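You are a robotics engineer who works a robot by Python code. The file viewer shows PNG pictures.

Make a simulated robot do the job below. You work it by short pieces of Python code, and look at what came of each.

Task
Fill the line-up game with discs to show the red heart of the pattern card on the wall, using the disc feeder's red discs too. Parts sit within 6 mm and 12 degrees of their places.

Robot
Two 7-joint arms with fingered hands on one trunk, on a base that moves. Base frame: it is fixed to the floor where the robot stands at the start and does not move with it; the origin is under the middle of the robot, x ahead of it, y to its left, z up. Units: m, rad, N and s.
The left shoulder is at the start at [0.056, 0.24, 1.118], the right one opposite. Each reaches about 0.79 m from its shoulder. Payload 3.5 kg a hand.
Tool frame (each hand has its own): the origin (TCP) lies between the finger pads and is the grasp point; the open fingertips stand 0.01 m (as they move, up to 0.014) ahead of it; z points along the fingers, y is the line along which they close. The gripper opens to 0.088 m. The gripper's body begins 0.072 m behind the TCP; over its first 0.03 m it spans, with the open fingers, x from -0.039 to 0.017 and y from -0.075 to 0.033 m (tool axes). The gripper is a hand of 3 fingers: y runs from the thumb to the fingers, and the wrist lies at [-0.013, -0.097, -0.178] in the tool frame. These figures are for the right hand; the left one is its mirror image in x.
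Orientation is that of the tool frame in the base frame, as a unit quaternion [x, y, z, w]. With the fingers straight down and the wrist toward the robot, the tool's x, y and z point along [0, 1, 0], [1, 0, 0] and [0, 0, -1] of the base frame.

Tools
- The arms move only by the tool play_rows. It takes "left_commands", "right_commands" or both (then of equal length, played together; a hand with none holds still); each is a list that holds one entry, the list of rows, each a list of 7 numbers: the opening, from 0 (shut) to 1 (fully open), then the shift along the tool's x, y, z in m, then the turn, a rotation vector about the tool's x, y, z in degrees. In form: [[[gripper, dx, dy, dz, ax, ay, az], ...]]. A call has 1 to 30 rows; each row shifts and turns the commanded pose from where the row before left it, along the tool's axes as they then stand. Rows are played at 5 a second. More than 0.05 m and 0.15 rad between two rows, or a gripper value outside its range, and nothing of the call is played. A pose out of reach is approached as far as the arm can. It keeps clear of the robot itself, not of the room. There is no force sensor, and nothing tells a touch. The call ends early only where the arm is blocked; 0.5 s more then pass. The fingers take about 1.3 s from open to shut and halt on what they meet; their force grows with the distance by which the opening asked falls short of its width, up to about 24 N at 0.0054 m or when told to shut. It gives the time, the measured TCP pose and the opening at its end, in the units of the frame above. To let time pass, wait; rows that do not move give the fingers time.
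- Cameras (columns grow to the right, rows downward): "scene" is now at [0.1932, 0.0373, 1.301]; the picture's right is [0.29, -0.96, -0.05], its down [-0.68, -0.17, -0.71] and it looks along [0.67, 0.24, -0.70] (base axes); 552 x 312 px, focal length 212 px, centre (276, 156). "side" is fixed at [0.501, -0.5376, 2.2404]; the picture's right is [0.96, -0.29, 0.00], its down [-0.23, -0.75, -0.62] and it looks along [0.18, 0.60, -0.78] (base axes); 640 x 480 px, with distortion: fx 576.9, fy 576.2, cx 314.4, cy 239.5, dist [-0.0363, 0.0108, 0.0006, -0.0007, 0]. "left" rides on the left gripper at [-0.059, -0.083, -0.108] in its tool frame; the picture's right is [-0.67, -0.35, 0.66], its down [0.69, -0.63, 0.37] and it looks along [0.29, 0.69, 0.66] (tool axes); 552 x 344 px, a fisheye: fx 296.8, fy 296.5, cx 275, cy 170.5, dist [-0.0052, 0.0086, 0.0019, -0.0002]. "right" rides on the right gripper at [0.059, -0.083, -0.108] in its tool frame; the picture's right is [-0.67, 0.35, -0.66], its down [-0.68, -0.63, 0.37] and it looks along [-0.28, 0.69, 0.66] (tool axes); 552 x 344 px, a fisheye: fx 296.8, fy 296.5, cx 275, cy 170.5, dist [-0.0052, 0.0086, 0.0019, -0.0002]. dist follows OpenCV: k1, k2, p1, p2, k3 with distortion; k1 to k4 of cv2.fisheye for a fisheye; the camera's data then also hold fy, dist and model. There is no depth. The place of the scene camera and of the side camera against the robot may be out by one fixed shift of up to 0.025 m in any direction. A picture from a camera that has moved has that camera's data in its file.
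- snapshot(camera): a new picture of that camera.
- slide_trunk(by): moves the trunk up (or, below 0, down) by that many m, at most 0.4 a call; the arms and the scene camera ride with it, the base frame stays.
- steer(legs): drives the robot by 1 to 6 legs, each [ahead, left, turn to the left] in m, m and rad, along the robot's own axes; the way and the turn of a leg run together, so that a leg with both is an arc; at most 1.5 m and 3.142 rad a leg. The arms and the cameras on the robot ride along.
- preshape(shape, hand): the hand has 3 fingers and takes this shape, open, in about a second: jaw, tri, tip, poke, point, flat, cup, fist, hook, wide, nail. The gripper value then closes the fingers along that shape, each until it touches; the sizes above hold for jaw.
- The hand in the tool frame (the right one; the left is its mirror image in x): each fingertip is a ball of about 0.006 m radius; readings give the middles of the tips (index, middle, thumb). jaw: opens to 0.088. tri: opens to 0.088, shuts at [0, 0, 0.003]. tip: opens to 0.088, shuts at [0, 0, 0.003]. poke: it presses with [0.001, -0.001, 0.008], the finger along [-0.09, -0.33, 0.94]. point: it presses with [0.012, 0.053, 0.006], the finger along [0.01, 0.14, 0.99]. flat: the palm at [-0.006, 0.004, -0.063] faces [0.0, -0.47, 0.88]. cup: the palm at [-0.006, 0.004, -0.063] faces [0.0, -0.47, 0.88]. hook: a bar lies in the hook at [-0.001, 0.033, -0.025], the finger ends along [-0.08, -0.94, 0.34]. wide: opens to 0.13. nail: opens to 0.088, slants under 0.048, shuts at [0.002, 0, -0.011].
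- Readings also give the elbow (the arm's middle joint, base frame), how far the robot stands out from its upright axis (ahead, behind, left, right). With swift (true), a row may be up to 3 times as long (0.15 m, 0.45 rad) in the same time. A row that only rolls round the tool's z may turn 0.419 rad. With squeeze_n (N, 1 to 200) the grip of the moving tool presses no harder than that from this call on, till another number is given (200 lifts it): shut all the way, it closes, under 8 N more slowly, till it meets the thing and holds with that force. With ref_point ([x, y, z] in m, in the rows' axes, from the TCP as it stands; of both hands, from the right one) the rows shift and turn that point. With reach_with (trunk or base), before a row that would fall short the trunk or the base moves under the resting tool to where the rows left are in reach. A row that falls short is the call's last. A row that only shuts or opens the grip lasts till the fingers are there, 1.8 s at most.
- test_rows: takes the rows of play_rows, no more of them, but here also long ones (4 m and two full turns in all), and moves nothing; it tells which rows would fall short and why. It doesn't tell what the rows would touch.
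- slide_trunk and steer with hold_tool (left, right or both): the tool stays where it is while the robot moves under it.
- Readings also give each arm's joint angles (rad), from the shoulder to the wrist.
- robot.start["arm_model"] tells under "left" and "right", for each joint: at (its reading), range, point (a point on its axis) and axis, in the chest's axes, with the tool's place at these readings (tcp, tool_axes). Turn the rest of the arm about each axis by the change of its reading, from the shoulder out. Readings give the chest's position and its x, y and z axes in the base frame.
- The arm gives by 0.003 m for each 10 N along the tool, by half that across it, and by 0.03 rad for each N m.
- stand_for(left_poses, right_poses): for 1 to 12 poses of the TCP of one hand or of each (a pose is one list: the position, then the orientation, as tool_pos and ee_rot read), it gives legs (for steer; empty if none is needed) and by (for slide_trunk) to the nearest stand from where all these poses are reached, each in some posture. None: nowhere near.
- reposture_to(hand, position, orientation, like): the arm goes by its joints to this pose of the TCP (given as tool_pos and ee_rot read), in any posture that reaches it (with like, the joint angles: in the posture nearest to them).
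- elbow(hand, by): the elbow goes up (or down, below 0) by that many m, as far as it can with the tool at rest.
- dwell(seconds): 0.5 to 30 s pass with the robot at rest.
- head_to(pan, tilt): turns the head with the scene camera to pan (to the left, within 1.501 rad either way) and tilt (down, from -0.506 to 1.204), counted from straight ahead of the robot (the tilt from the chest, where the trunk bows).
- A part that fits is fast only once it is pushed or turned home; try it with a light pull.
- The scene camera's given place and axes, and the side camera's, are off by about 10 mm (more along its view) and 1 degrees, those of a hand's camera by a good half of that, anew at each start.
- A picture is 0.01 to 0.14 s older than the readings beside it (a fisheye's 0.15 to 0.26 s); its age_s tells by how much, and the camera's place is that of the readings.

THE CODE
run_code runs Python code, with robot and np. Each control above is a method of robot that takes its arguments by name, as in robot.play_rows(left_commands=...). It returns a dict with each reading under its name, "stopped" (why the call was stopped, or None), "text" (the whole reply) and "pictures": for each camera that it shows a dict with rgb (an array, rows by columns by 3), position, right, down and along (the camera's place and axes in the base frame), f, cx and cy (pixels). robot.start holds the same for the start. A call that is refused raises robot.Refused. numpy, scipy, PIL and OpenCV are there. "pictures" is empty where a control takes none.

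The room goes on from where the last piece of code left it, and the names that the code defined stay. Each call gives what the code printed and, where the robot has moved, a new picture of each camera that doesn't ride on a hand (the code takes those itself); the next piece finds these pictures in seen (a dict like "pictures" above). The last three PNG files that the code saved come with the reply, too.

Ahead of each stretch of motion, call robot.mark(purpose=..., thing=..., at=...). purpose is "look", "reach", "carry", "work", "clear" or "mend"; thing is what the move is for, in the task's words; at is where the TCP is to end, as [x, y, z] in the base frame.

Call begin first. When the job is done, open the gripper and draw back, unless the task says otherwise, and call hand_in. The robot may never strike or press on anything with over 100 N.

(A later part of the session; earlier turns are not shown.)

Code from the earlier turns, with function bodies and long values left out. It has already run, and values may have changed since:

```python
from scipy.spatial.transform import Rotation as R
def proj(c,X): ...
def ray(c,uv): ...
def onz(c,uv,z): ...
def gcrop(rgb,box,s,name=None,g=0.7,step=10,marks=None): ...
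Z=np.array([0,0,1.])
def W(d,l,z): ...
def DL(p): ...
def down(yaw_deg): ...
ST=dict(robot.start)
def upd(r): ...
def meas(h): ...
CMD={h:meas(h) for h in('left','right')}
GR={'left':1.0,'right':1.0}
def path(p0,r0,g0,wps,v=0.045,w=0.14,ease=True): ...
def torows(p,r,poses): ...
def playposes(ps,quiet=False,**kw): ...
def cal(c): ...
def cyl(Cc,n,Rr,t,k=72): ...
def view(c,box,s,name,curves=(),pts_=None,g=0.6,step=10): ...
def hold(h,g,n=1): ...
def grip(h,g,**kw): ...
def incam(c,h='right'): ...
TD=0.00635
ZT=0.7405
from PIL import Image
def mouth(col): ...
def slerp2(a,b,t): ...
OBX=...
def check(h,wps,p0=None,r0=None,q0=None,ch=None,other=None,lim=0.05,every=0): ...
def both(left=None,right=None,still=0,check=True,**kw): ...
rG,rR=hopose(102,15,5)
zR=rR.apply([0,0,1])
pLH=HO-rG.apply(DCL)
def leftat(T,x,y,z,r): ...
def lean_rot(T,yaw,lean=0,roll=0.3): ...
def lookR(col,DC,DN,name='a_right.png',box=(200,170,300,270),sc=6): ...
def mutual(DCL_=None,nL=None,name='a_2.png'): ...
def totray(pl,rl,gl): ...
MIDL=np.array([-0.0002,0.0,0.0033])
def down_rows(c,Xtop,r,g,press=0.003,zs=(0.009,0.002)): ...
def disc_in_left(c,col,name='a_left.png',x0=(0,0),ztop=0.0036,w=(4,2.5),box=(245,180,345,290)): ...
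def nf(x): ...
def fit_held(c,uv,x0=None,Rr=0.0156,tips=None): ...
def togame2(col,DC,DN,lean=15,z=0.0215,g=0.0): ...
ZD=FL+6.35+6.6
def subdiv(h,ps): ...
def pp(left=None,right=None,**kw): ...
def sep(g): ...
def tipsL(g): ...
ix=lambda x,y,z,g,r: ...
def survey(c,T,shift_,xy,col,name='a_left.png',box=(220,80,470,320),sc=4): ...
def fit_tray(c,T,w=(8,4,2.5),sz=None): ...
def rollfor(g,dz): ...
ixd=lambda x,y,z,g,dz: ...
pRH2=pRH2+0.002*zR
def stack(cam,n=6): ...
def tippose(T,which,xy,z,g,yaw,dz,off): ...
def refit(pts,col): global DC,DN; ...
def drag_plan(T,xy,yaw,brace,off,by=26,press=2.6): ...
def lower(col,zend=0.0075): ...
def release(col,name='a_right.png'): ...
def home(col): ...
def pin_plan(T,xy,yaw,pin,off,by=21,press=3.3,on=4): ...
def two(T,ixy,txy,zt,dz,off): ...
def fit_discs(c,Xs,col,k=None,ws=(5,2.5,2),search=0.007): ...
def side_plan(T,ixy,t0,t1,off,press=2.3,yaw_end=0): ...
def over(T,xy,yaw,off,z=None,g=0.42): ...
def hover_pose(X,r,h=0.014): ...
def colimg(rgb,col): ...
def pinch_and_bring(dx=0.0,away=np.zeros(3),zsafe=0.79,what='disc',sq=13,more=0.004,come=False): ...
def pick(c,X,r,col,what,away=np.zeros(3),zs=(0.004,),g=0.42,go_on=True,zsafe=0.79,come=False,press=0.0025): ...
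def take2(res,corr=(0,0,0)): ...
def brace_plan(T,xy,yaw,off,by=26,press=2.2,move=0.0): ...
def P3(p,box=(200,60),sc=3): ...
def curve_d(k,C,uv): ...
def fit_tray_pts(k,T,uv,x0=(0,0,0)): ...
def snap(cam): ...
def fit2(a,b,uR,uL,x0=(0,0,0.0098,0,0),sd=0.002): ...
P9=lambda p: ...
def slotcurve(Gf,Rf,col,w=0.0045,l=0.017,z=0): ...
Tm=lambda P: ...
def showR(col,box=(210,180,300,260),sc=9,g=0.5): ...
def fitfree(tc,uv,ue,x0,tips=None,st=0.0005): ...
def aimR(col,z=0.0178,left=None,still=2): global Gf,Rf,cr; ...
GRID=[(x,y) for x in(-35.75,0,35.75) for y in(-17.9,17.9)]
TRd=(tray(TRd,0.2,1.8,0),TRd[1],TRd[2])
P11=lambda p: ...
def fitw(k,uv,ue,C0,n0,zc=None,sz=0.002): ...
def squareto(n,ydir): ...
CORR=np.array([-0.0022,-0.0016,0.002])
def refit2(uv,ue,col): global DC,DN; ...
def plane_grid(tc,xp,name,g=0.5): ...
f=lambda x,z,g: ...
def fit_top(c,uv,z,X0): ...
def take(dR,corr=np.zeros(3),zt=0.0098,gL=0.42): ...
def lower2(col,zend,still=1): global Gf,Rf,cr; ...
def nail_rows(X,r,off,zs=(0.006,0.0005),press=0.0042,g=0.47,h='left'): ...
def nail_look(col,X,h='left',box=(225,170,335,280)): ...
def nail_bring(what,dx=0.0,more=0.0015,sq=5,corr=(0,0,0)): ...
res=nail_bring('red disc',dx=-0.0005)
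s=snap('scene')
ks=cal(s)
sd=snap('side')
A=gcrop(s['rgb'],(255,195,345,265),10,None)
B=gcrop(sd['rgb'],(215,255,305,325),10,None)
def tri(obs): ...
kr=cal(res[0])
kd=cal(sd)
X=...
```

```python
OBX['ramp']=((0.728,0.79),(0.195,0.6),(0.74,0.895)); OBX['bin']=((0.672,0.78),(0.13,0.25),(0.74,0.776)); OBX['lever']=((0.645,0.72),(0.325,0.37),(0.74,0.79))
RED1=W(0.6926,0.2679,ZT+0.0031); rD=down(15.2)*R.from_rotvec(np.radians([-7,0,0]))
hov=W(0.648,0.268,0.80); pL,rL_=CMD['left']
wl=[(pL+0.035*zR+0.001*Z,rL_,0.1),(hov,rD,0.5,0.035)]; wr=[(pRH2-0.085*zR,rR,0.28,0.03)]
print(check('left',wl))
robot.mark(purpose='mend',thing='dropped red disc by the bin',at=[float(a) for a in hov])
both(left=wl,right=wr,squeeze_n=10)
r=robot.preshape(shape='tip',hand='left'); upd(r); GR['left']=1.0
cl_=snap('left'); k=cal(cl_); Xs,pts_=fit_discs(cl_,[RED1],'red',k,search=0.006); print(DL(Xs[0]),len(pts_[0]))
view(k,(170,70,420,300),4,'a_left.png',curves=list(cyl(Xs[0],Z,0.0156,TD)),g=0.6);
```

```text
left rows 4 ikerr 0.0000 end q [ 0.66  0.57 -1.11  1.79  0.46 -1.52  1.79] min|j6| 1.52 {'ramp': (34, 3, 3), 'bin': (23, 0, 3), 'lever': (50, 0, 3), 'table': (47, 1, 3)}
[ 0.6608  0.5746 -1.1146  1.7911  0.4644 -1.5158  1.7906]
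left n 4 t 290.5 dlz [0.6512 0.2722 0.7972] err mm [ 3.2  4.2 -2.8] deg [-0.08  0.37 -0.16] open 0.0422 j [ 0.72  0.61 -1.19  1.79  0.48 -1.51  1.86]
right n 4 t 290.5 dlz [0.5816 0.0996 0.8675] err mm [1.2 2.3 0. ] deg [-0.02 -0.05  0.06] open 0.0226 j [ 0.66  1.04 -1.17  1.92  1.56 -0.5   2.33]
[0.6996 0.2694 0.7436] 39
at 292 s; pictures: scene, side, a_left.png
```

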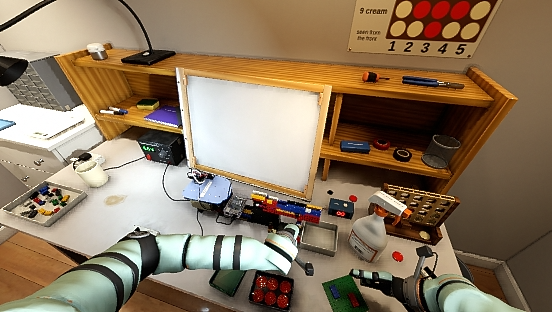

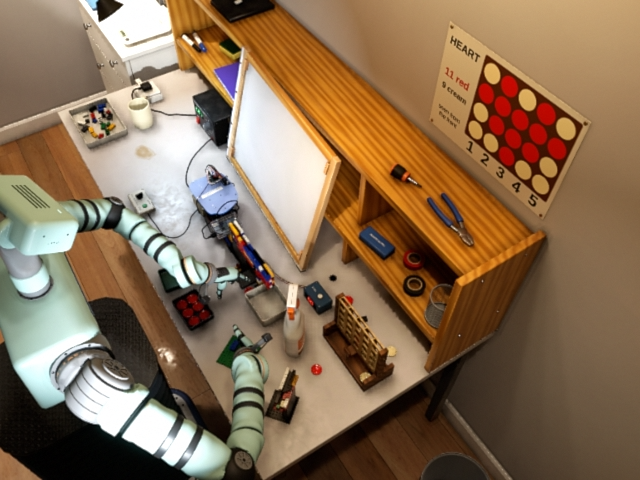

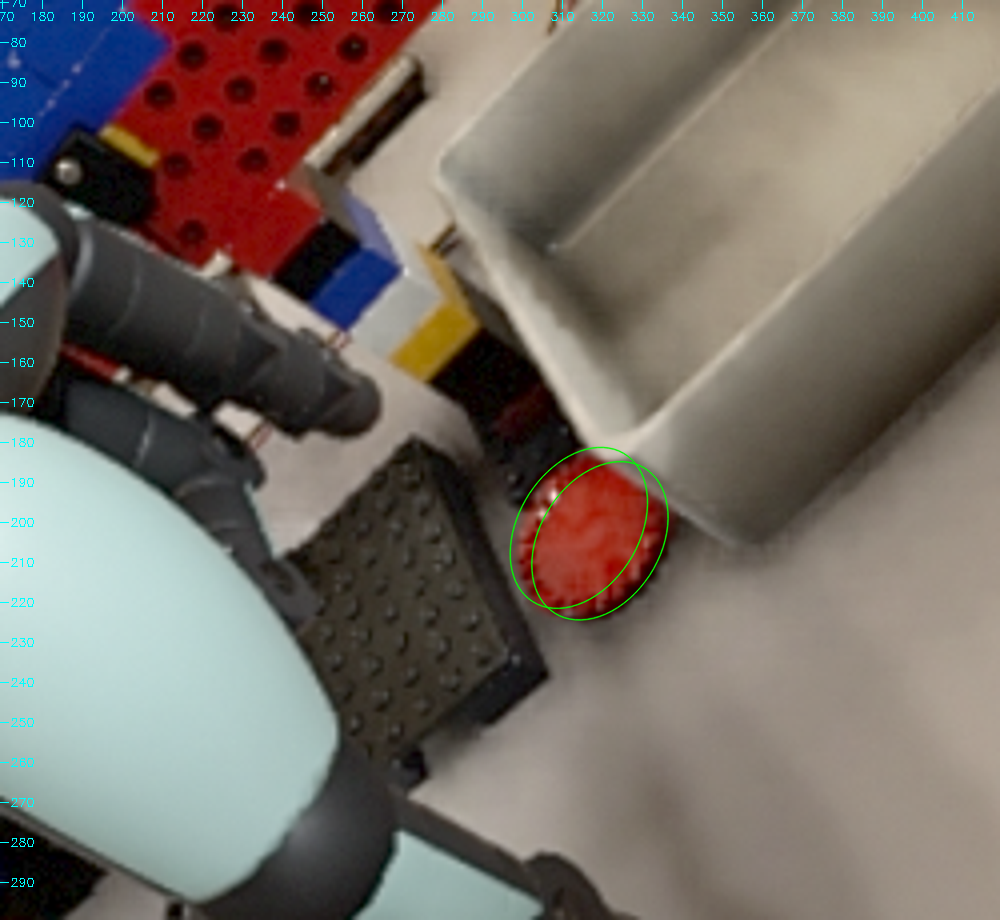

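```python
X,e=tri([(ks,(294.4,238.3)),(k,(313.5,201.3))]); print(DL(X).round(4),e)
for nm,ob in dict(bin=[(ks,(300.3,241.5)),(kr,(201.5,111)),(k,(326,181))],plate=[(ks,(287.5,240.5)),(kr,(196,119)),(k,(306,238))]).items():
    X,e=tri(ob); print(nm,DL(X).round(4),e); X,e=tri(ob[1:]); print(nm,DL(X).round(4),e)
view(k,(285,165,355,240),12,'a_left.png',g=0.6);
```

```text
[0.6928 0.2686 0.7521] [[0.5, -0.2], [-0.5, 2.6]]
bin [0.6734 0.2457 0.7767] [[0.5, -0.2], [-0.9, 0.2], [0.8, 3.1]]
bin [0.6729 0.244  0.7786] [[-1.0, 0.1], [1.4, 0.3]]
plate [0.6848 0.2919 0.7381] [[0.1, -0.0], [-0.1, -0.2], [-0.3, 0.8]]
plate [0.6842 0.2907 0.7394] [[-0.0, 0.0], [0.1, 0.0]]
at 292 s; pictures: a_left.png
```

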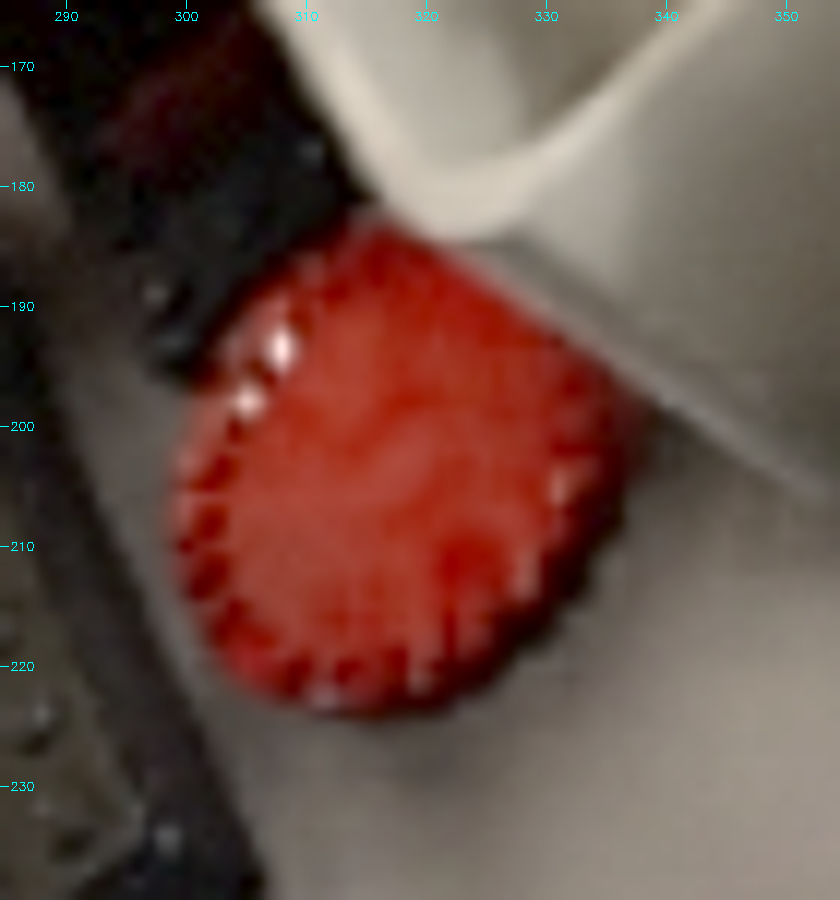

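```python
off=CMD['left'][0]-cl_['tp']; print(DL(off)*1000)
gD=0.07; fI=lambda d,l,z,g=gD:(W(d,l,ZT+0.0062+0.0055+z*1e-3)-rD.apply(tipsL(g)[0])+off,rD,g)
rows=[fI(0.665,0.269,38,0.4),fI(0.672,0.269,30),fI(0.683,0.269,20),fI(0.689,0.269,10),fI(0.689,0.269,3),fI(0.689,0.269,-1.6),fI(0.686,0.269,-2),fI(0.674,0.269,-2.3),fI(0.658,0.271,-2.3),fI(0.640,0.277,-2.3),fI(0.622,0.286,-2.3),fI(0.608,0.294,-2.3),fI(0.605,0.295,-2.3),fI(0.605,0.295,6)]
rP=down(15.2)*R.from_rotvec(np.radians([-0.5,0,0])); hv=(W(0.611,0.294,ZT+0.0062+0.0067+0.006)-rP.apply(MIDL)+off,rP,0.42)
rows+=[hv]*3
print(check('left',rows[:8]))
pr=path(*CMD['right'],GR['right'],[(pRH2,rR,0.28,0.025)])
robot.mark(purpose='mend',thing='dropped red disc, slid out of the niche',at=[float(a) for a in hv[0]])
pp(left=rows,right=hold('right',0.28,11)+pr,squeeze_n=10)
cl_=snap('left'); k=cal(cl_); Xs,pts_=fit_discs(cl_,[W(0.611,0.294,ZT+0.0031)],'red',k,search=0.01); print(DL(Xs[0]),len(pts_[0]))
view(k,(170,70,420,300),4,'a_left.png',curves=list(cyl(Xs[0],Z,0.0156,TD)),g=0.6);
```

```text
[-3.2435 -4.1726  2.9   ]
left rows 5 ikerr 0.0000 end q [ 0.66  0.51 -1.16  1.6   0.36 -1.34  1.78] min|j6| 1.31 {'ramp': (6, 3, 2), 'bin': (3, 2, 4), 'lever': (41, 7, 3), 'table': (2, 1, 4)}
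[ 0.6643  0.5135 -1.1649  1.598   0.3552 -1.3443  1.7769]
left n 17 t 295.7 dlz [0.6091 0.2919 0.7643] err mm [ 1.4  1.9 -1.3] deg [-0.07  0.01 -0.01] open 0.0362 j [ 0.65  0.66 -1.21  1.83  0.53 -1.48  1.84]
right n 17 t 295.7 dlz [0.5839 0.1813 0.8584] err mm [-1.2 -0.6 -1.7] deg [-0.02 -0.05  0.06] open 0.0226 j [ 0.68  0.78 -1.16  1.86  1.23 -0.62  2.68]
[0.6225 0.2917 0.7436] 41
at 296 s; pictures: scene, side, a_left.png
```

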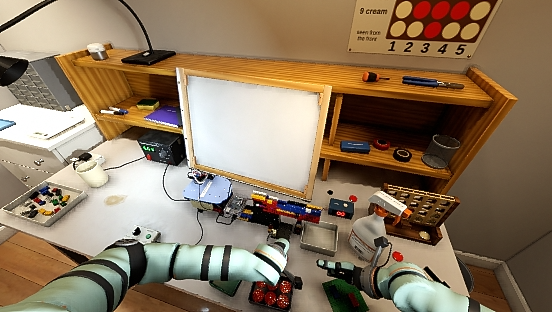

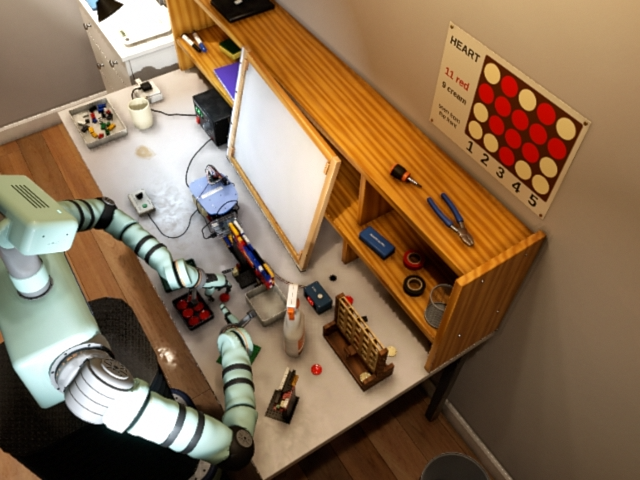

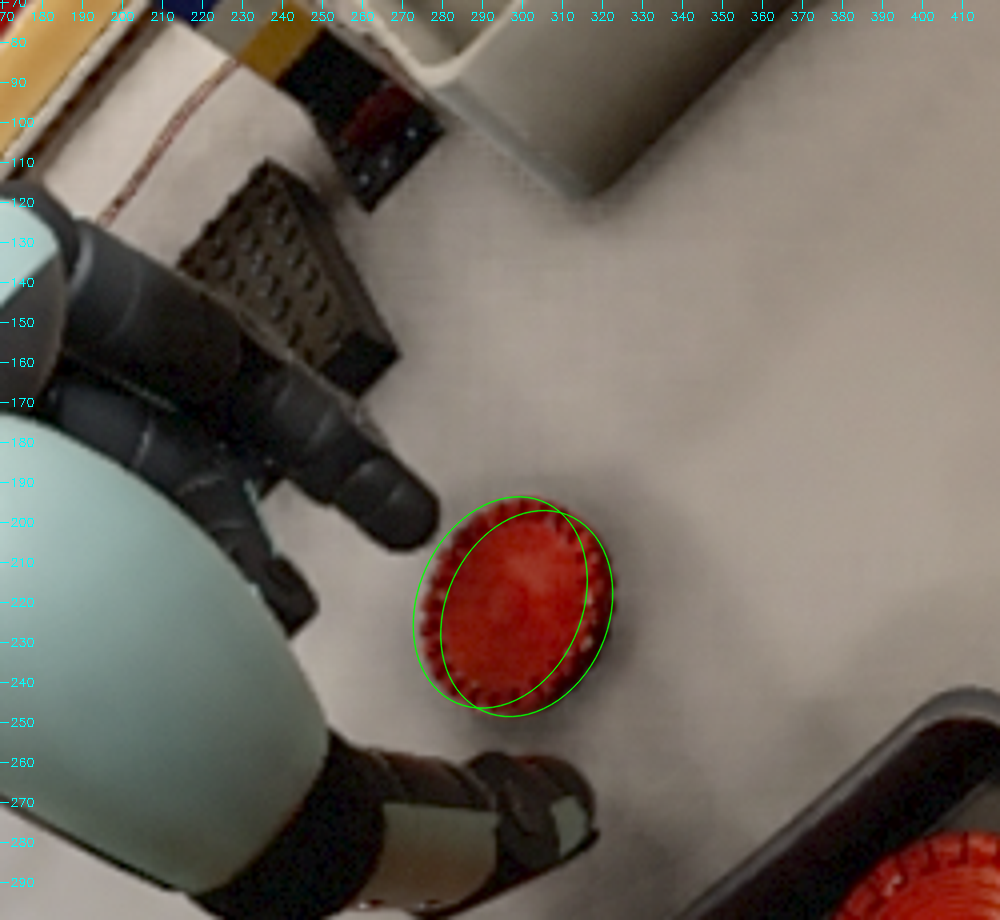

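```python
ELH=W(0.0027,0.0015,-0.0023)   # left hand's mean miss at the hand-over
def handover_pose(dl=(0,0,0.0068),tgt=(0.0005,0.0008,0.0100)):
    pr=CMD['right'][0]+0.5*(meas('right')[0]-CMD['right'][0])+0.5*W(-0.0005,0.0006,-0.0008)
    return pr+rR.apply(tgt)-rG.apply(dl)-ELH
def land(c,X,r,col,what,zs=(0.004,),g=0.42,press=0.0025):
    pl=down_rows(c,X+Z*TD/2,r,g,press=press,zs=zs); dz=0.001-(CMD['left'][0]-c['tp'])[2]; pl=[(p+0.6*dz*Z,a,b) for p,a,b in pl]
    robot.mark(purpose='reach',thing=what,at=[float(a) for a in pl[-1][0]])
    pp(left=pl+pl[-1:]); c1=snap('left'); x=disc_in_left(c1,col); blocked=(c1['tp']-CMD['left'][0])[2]+0.0012; print('blocked mm',round(blocked*1000,1)); return x,float(np.clip(0.007-0.5*(blocked+press),0.002,0.006))
def quick_rows(q,s0,H,away=np.zeros(3),clear=0.026):
    p1=q+0.009*Z+0.4*away; p2=q+(0.006+clear)*Z+away; pre=H+0.026*zR; ang=(s0.inv()*rG).magnitude()
    for n in range(2,14):
        f=np.arange(1,n+1)/n; D=pre-p2; Dz=D[2]*Z; Dl=(D@zR)*zR*[1,1,0]; Dx=D-Dz-Dl
        Ps=[p2+Dl*(0.55*a+0.45*a*a)+Dx*(1-(1-a)**1.5)+Dz*(1-(1-a)**1.7) for a in f]
        st_=np.linalg.norm(np.diff([p2]+Ps,axis=0),axis=1)
        if st_.max()<0.0495 and ang/(n+0.6)<0.148: break
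    return [(p1,s0,0.0),(p2,slerp2(s0,rG,0.6/(n+0.6)),0.0)]+[(p,slerp2(s0,rG,(i+1.6)/(n+0.6)),0.0) for i,p in enumerate(Ps)]+[(H,rG,0.0)]
def pinch_hand(what,dx,more,away=np.zeros(3),sq=13,clear=0.026):
    q0,s0=CMD['left']; q0=q0+s0.apply([dx,0,0]); q1=q0-more*Z; H=handover_pose(); q2=q1+0.003*Z
    ps=quick_rows(q2,s0,H,away,clear); t=robot.test_rows(left_commands=[torows(*CMD['left'],ps)])
    if 'every row is in reach' not in t['text']: print(t['text']); return
    playposes({'left':([(q0,s0,GR['left'])] if abs(dx)>3e-4 else [])+[(q1,s0,GR['left']-0.02),(q1,s0,0.0)]},squeeze_n=sq,quiet=True)
    print('pinch tips',ST['left_fingertips'][0::2],'held up',round((meas('left')[0]-q1)[2]*1000,1))
    robot.mark(purpose='carry',thing=what+' to the right hand',at=[float(a) for a in H])
    playposes({'left':[(q2,s0,0.0)]},squeeze_n=1,quiet=True); t0=ST['clock']
    pR=CMD['right'][0]; playposes({'left':ps+ps[-1:],'right':[(pR,rR,0.28)]*(len(ps)-1)+[(pR,rR,0.24),(pR,rR,0.0)]})
    tr=np.array(ST['right_fingertips']); print('rows',len(ps),'took',round(ST['clock']-t0,1),'right tips',tr[[0,2]].tolist(),'gap',round((tr[0,1]-tr[2,1])*1000,1)); return mutual(np.array([0,0,0.0068]))
ps=quick_rows(W(0.6225,0.291,0.747),rP,handover_pose()); print(np.array([DL(p[0]) for p in ps]).round(3))
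x,more=land(cl_,Xs[0],rP,'red','dropped red disc',zs=(0.011,0.004)); print(more)
```

```text
[[0.622 0.291 0.756]
 [0.622 0.291 0.779]
 [0.605 0.276 0.821]
 [0.591 0.251 0.851]
 [0.582 0.217 0.864]
 [0.581 0.191 0.866]]
left n 5 t 296.7 dlz [0.6217 0.2924 0.7504] err mm [0.7 2.4 1.4] deg [-0.07  0.01 -0.01] open 0.0371 j [ 0.66  0.63 -1.22  1.74  0.5  -1.4   1.81]
disc in left tool [-0.5  1.2] 26 tips [[-0.5, 24.0, 3.0], [-0.3, -24.7, 2.3]]
blocked mm 2.6
0.004472412042278285
at 297 s; pictures: scene, side, a_left.png
```

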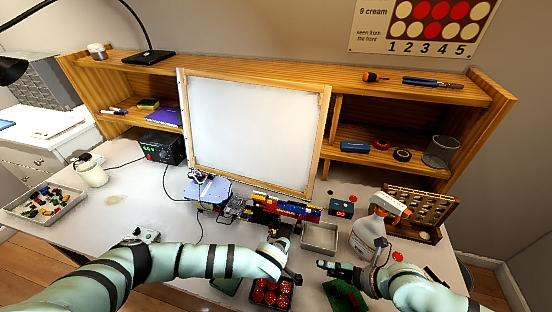

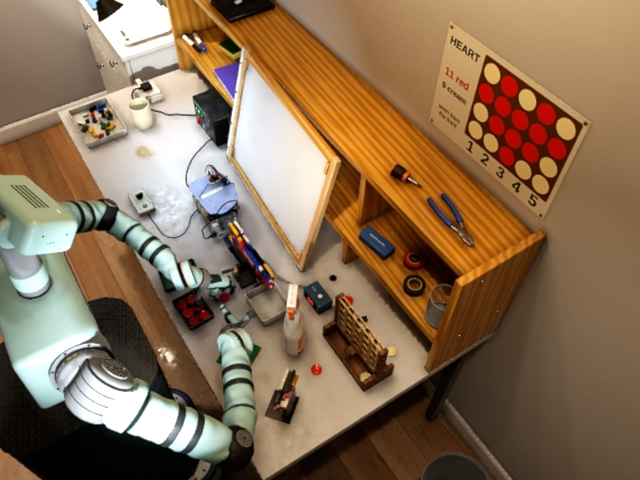

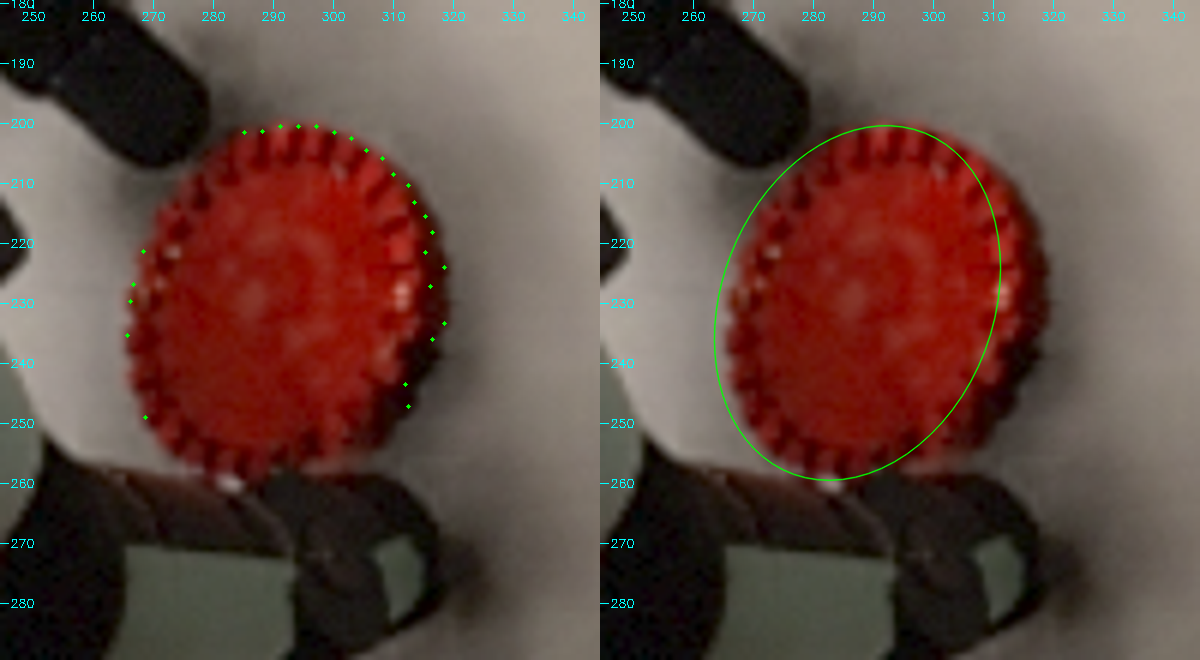

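```python
res=pinch_hand('red disc',-0.0006,more)
```

```text
pinch tips [[0.0004, 0.0222, 0.0022], [0.0018, -0.0259, 0.0024]] held up 5.4
left n 7 t 301.6 dlz [0.5827 0.1934 0.8663] err mm [1.9 2.6 0.1] deg [-0.14  0.37 -0.08] open 0.0198 j [ 0.63  0.45 -1.2   2.07  0.39 -1.87  2.01]
right n 7 t 301.6 dlz [0.5837 0.1814 0.8568] err mm [-1.4 -0.5 -3.3] deg [-0.   -0.21  0.06] open 0.0026 j [ 0.68  0.78 -1.16  1.86  1.23 -0.62  2.68]
rows 6 took 3.1 right tips [[0.0033, 0.0066, 0.004], [-0.0006, -0.0054, 0.0012]] gap 12.0
disc in right tool [ 1.2 -3.8 11.1] left open 0.0198 left tips [[-0.0003, 0.0111, 0.0041], [-0.0002, -0.0231, 0.0031]]
at 302 s; pictures: scene, side, a_2.png
```

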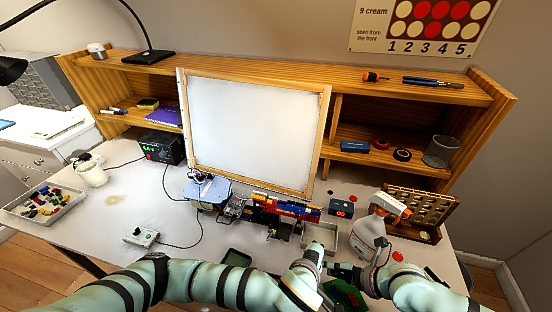

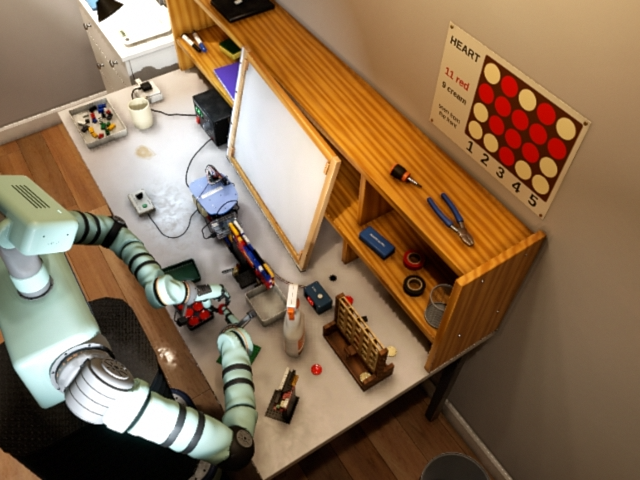

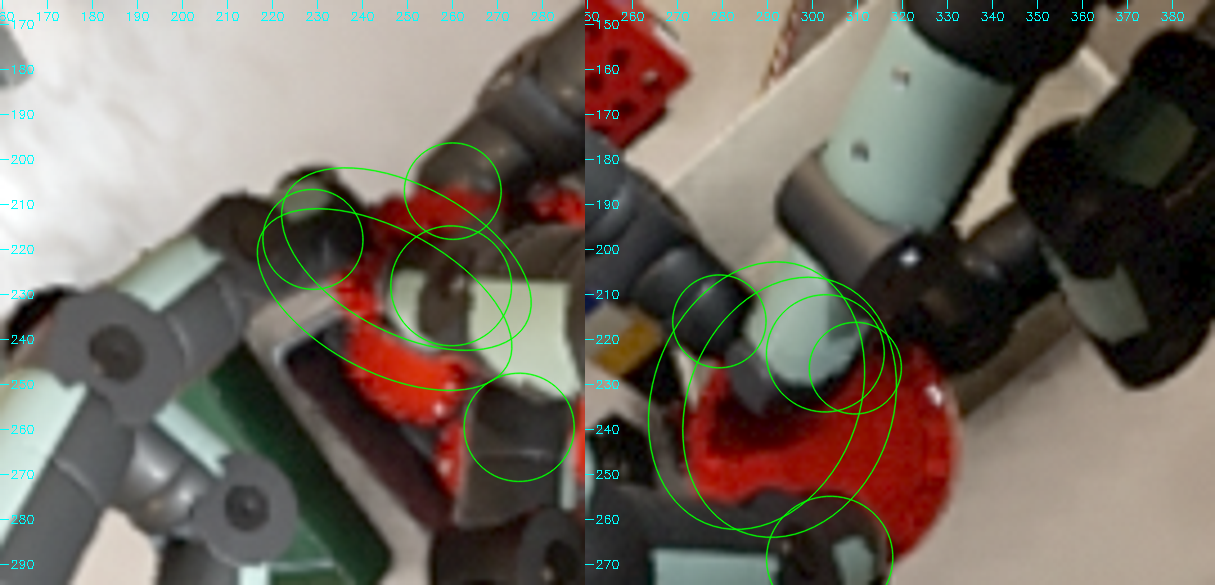

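```python
a,b=res[0],res[1]
Image.fromarray(np.hstack([gcrop(a['rgb'],(205,175,305,275),8,None,g=0.55),gcrop(b['rgb'],(245,190,345,290),8,None,g=0.55)])).save('a_2.png')
```

```text
at 302 s; pictures: a_2.png
```

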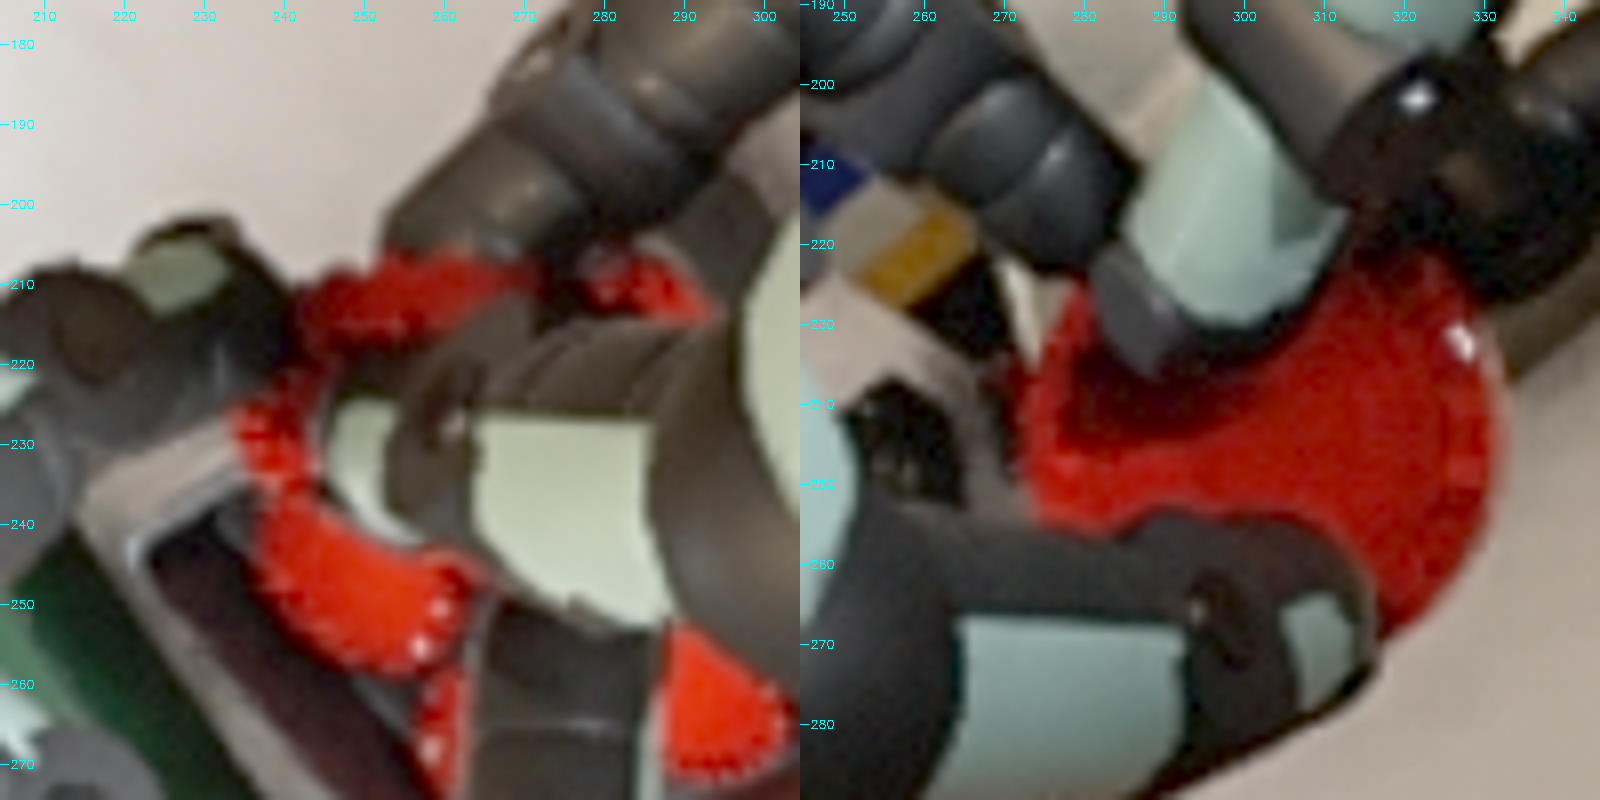

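```python
uR=np.array([(232,420),(240,470),(300,290),(340,268),(400,255),(455,252),(520,262)])/8+np.array([205,175])-0.5
uL=(np.array([(1085,285),(1045,345),(1025,410),(1022,470),(1035,520),(1440,255),(1480,330),(1505,410),(1503,490),(1478,560),(1435,610),(1385,643)])-[800,0])/8+np.array([245,190])-0.5
x=fit2(a,b,uR,uL,x0=(-0.005,0.001,0.0098,0,0),sd=0.0015)
```

```text
in right tool [-7.2  0.8  8.8] [0.16 0.98 0.15] hand offset [0.7 1.1 0.7] in left tool [-1.5 -7.3 10.9] [0.14 0.15 0.98] [ 0.3 -0.2 -0.3 -0.  -0.   0.2  0.  -0.5  0.   0.2  0.3 -0.2  0.7 -0.9 -0.4  0.2  0.6  0.1 -0.6  0.2  0.4  0.2  0.2  0.2]
at 302 s; pictures: a_2.png
```

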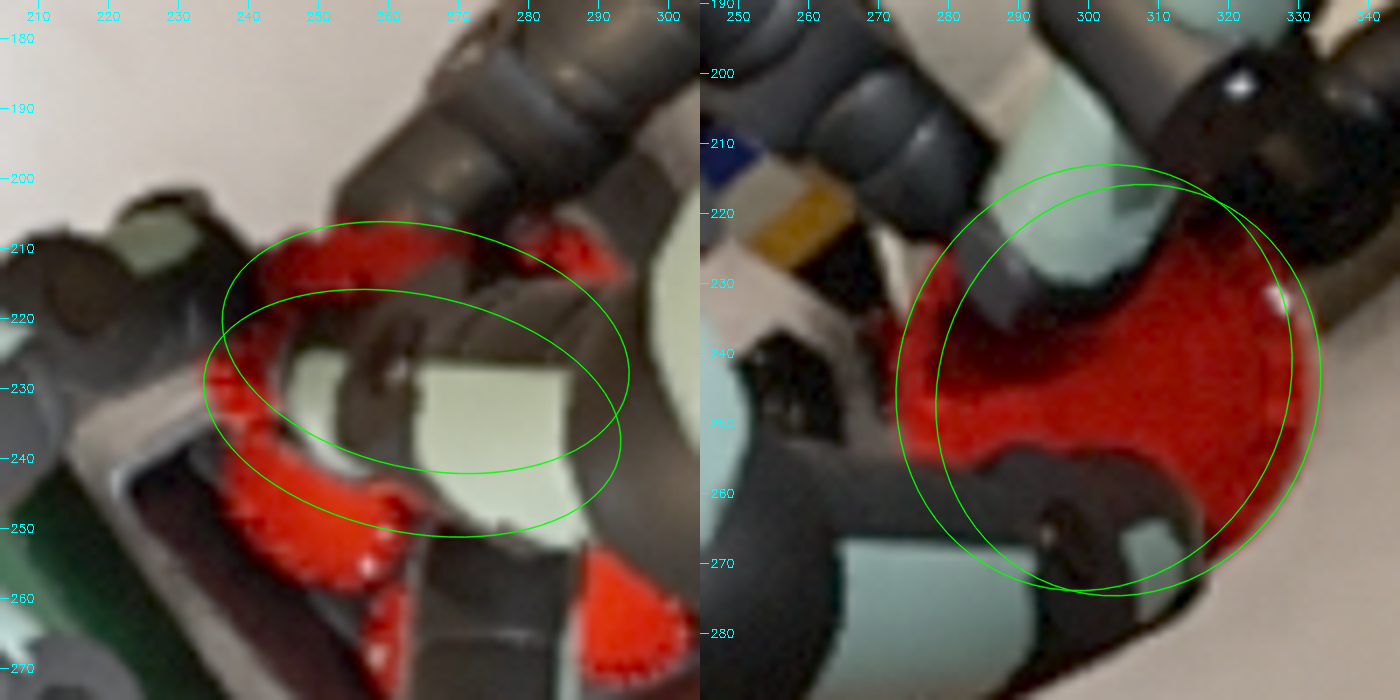

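```python
grip('left',0.45,quiet=True,squeeze_n=10)
a=snap('right'); print(a['tips'])
gcrop(a['rgb'],(205,175,305,275),8,'a_2.png',g=0.55);
```

```text
[[ 0.0029  0.0078  0.0031]
 [-0.0068 -0.0021 -0.0496]
 [ 0.0048 -0.0069  0.002 ]]
at 305 s; pictures: scene, side, a_2.png
```

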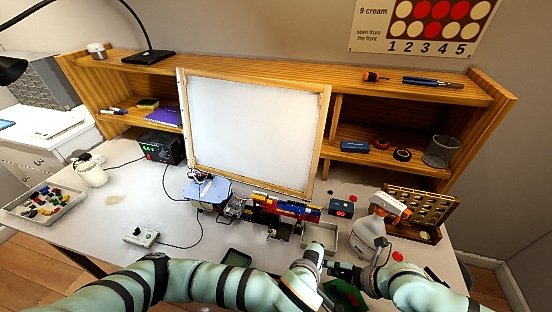

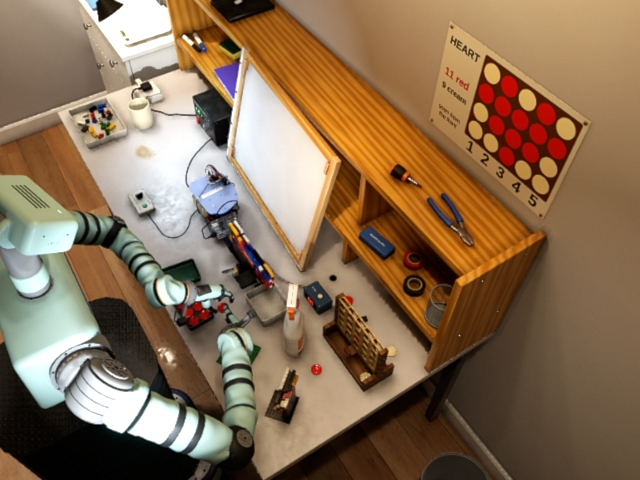

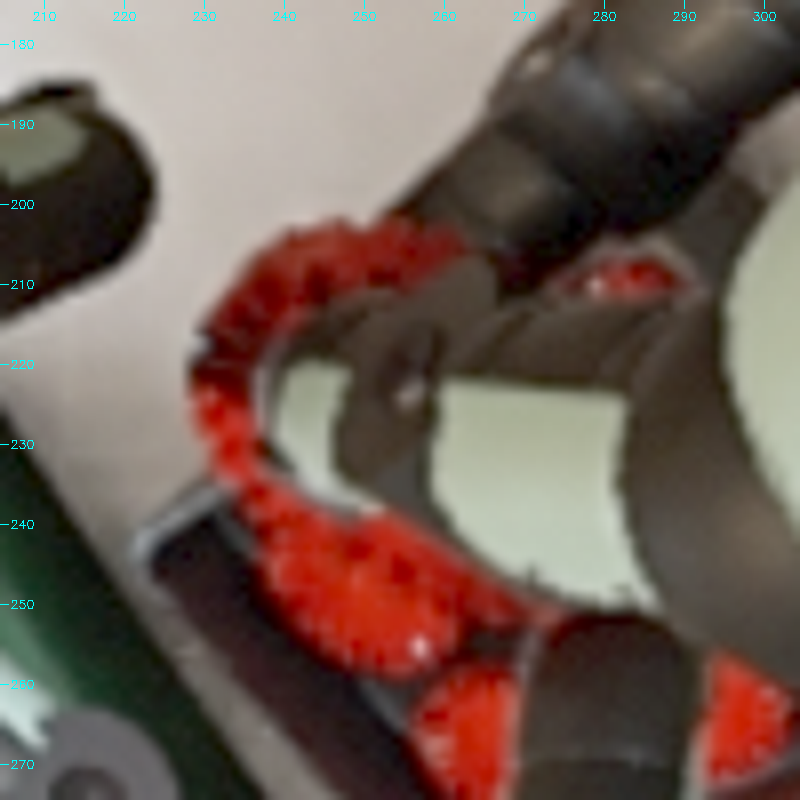

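```python
uR=np.array([(205,320),(240,265),(290,232),(340,220),(400,216),(455,235),(192,370),(192,420),(210,465),(240,505),(500,618),(550,622)])/8+np.array([205,175])-0.5
x1,DN,e=fit_held(a,uR,x0=np.array([-0.004,0.001,0.009,0,0.1])); DC=x1[:3]; print((DC*1000).round(1),DN.round(3),e)
view(incam(a),(205,175,305,275),8,'a_2.png',curves=list(cyl(DC,DN,0.0156,0.0062)),g=0.55);
```

```text
[-4.  -0.  10.3] [-0.041  0.996  0.085] [ 0.3  0.4 -0.1 -0.2  0.5 -0.3 -0.7 -0.2  0.1  0.1 -0.6  0.6]
at 305 s; pictures: a_2.png
```

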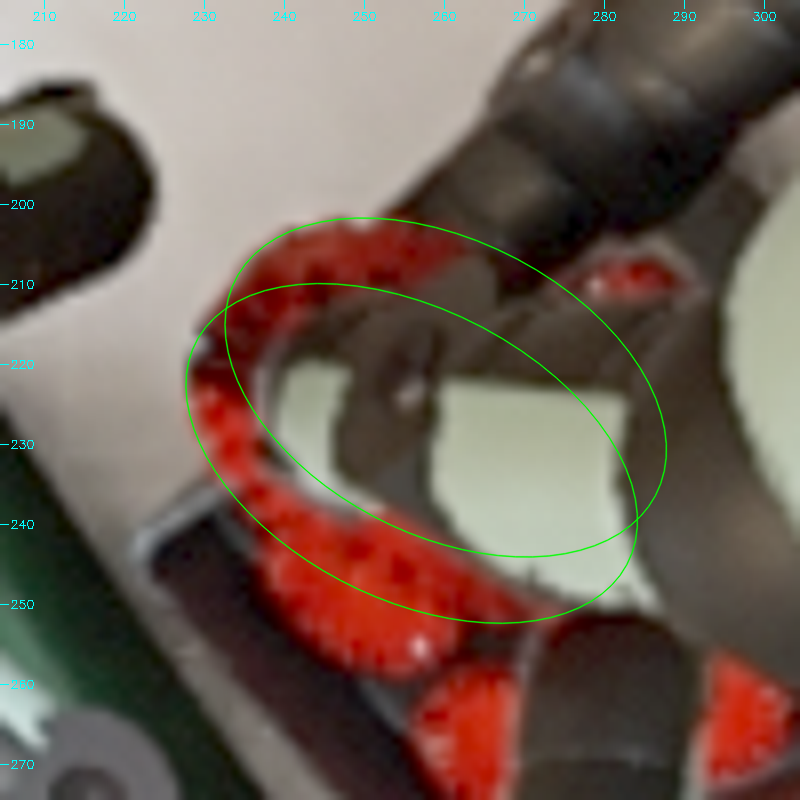

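```python
DC=np.array([-0.0068,0.0,0.0100]); DN=nf([0,0,0,0.0,0.08])
r1_=lean_rot(TRd,-143.5,-5,roll=-0.3); offL2=W(-0.002,-0.002,0.0015)
st=(leftat(TRd,0,16.9,ZD+11,r1_)+offL2,r1_,0.367)
pL,rL_=CMD['left']; wl=[(pL+rL_.apply([0,-0.004,-0.001]),rL_,0.56,0.003)]+totray(*st); wl[1]=(wl[1][0]+rL_.apply([0,-0.004,0]),rL_,0.56)
wr=togame2(4,DC,DN,z=0.0215); wr=[(CMD['right'][0]+0.0001*Z,rR,0.0,0.00005)]+wr
print(check('left',wl))
robot.mark(purpose='carry',thing='red disc to column 4',at=[float(a) for a in mouth(4)+0.03*Z])
both(left=wl,right=wr,still=2,squeeze_n=6)
cr,Gf,Rf,p=lookR(4,DC,DN,name=None); showR(4,g=0.45); print(cr['tips'])
cl_=snap('left')
Tn,Xs=survey(cl_,TRd,(0,0),GRID,'red',box=(190,90,440,340))
```

```text
left rows 10 ikerr 0.0000 end q [ 0.69  0.99 -1.43  2.07  0.54 -0.71  0.99] min|j6| 0.71 {'table': (23, 1, 9)}
[ 0.6885  0.9916 -1.4278  2.0655  0.5413 -0.7143  0.9853]
left n 20 t 309.3 dlz [0.5025 0.2971 0.7712] err mm [ 0.8  2.  -2. ] deg [-0.25  0.17  0.01] open 0.0323 j [ 0.8   1.   -1.57  2.07  0.42 -0.68  1.17]
right n 20 t 309.3 dlz [ 0.8525 -0.1154  0.9548] err mm [-2.8  0.6 -1.6] deg [-0.05  0.17 -0.06] open 0.0031 j [ 1.13  1.   -1.1   1.16  1.53 -0.76  0.75]
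game fit: off mm [-1.4  0.3 -0.7] rot deg [ 0.04 -0.01 -0.14] n 280 rms 0.3
disc vs mouth mm [-1.1  0.3 20.7] yaw,tilt deg [0.2 0.1]
tips in game [[5.1, 5.5, 29.7], [-8.7, 4.1, 28.0]]
[[ 0.0006  0.0068  0.0032]
 [-0.0068 -0.0021 -0.0496]
 [-0.0011 -0.0071  0.0033]]
tray moved [[0.6, -0.7, 0.0]] -1.1 90
discs [[-36.6, -20.1], [-35.8, 17.3], [1.4, -18.8], [-0.8, 18.7], [35.9, -17.6], [35.1, 19.5]] [21, 45, 14, 28, 19, 18] index, thumb [[-18.2, 4.4, 28.7], [18.0, 32.5, 28.6]] tray at [0.5209 0.2987 0.7405] 108.4
at 309 s; pictures: scene, side, a_right.png, a_left.png
```

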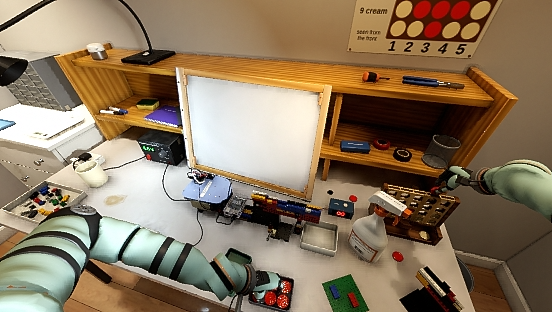

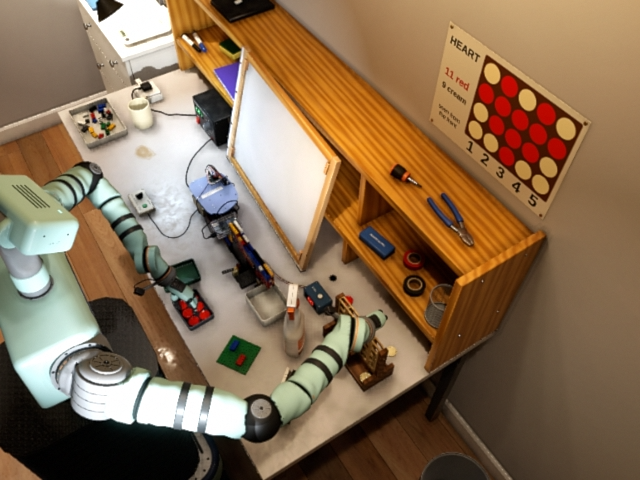

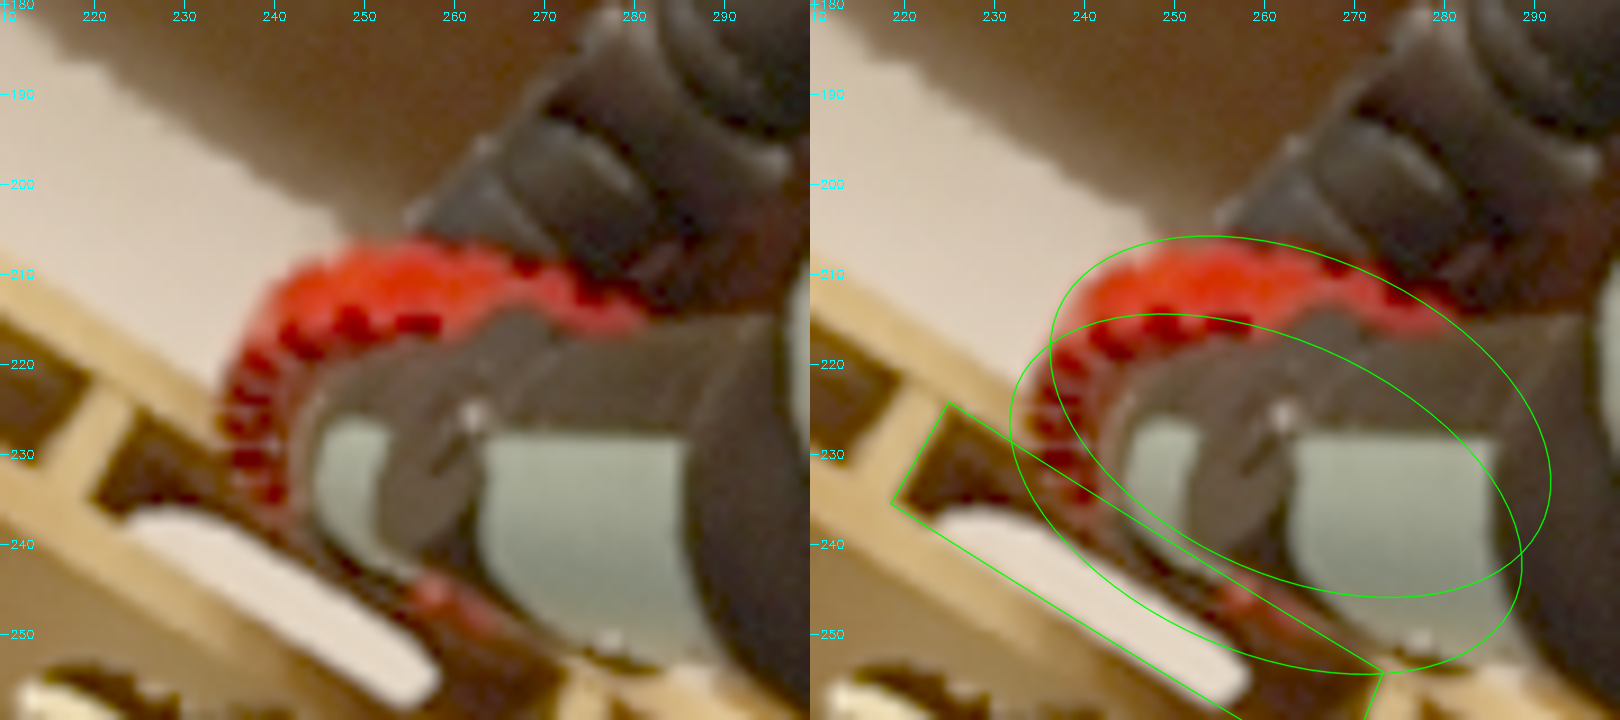

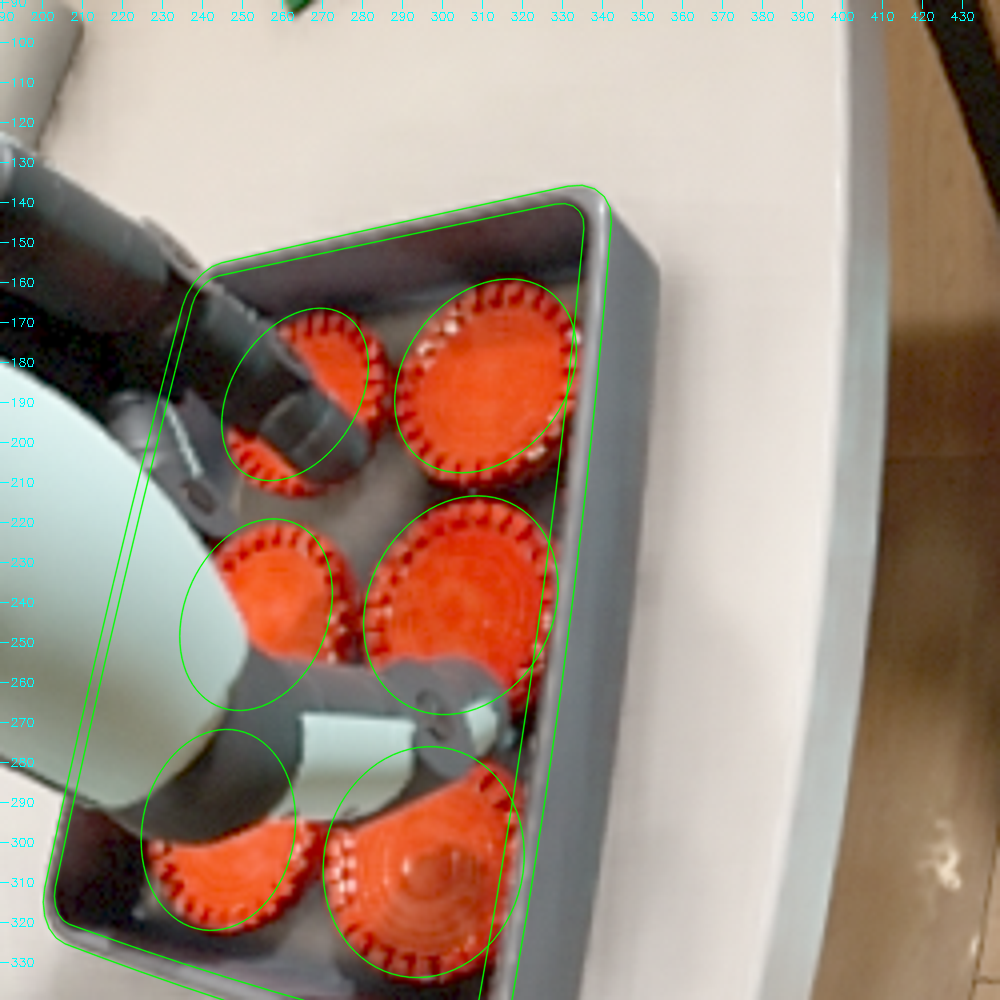

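```python
TRd=Tn; XR=Xs.copy()
def redimg(c):
    a=c['rgb'].astype(float)+6; v=np.clip((a[...,0]/(a[...,1]*0.7+a[...,2]*0.3)-1.2)/1.8,0,1); d=dict(c); d['rgb']=np.repeat((255*v**0.6).astype(np.uint8)[...,None],3,2); return d
def showRed(col):
    tc=incam(cr); t2=dict(tc); t2['rgb']=redimg(cr)['rgb']; box=(210,180,300,260); Tm=lambda P:cr['tr'].inv().apply(P-cr['tp'])
    Image.fromarray(np.hstack([view(t2,box,9,None),view(tc,box,9,None,curves=list(cyl(DC,DN,0.0156,0.0062))+[Tm(slotcurve(Gf,Rf,col))],g=0.5)])).save('a_right.png')
refit2([(217,410),(222,370),(245,330),(280,280),(320,252),(370,240),(430,240),(490,250),(560,265),(222,460),(245,510),(420,612),(480,637)],[(255,355),(295,330),(350,313),(420,315)],4)
showRed(4)
```

```text
[-6.8  0.6  8.7] [0.092 0.994 0.054] [-0.4  0.5 -0.  -0.4  0.  -0.  -0.2 -0.4  0.1 -0.1  0.6 -0.6  0.1  0.2  0.2  0.7  0.7  0.1]
disc vs mouth mm [-0.7 -0.1 21.9] yaw,tilt deg [4.9 2.9]
at 309 s; pictures: a_right.png
```

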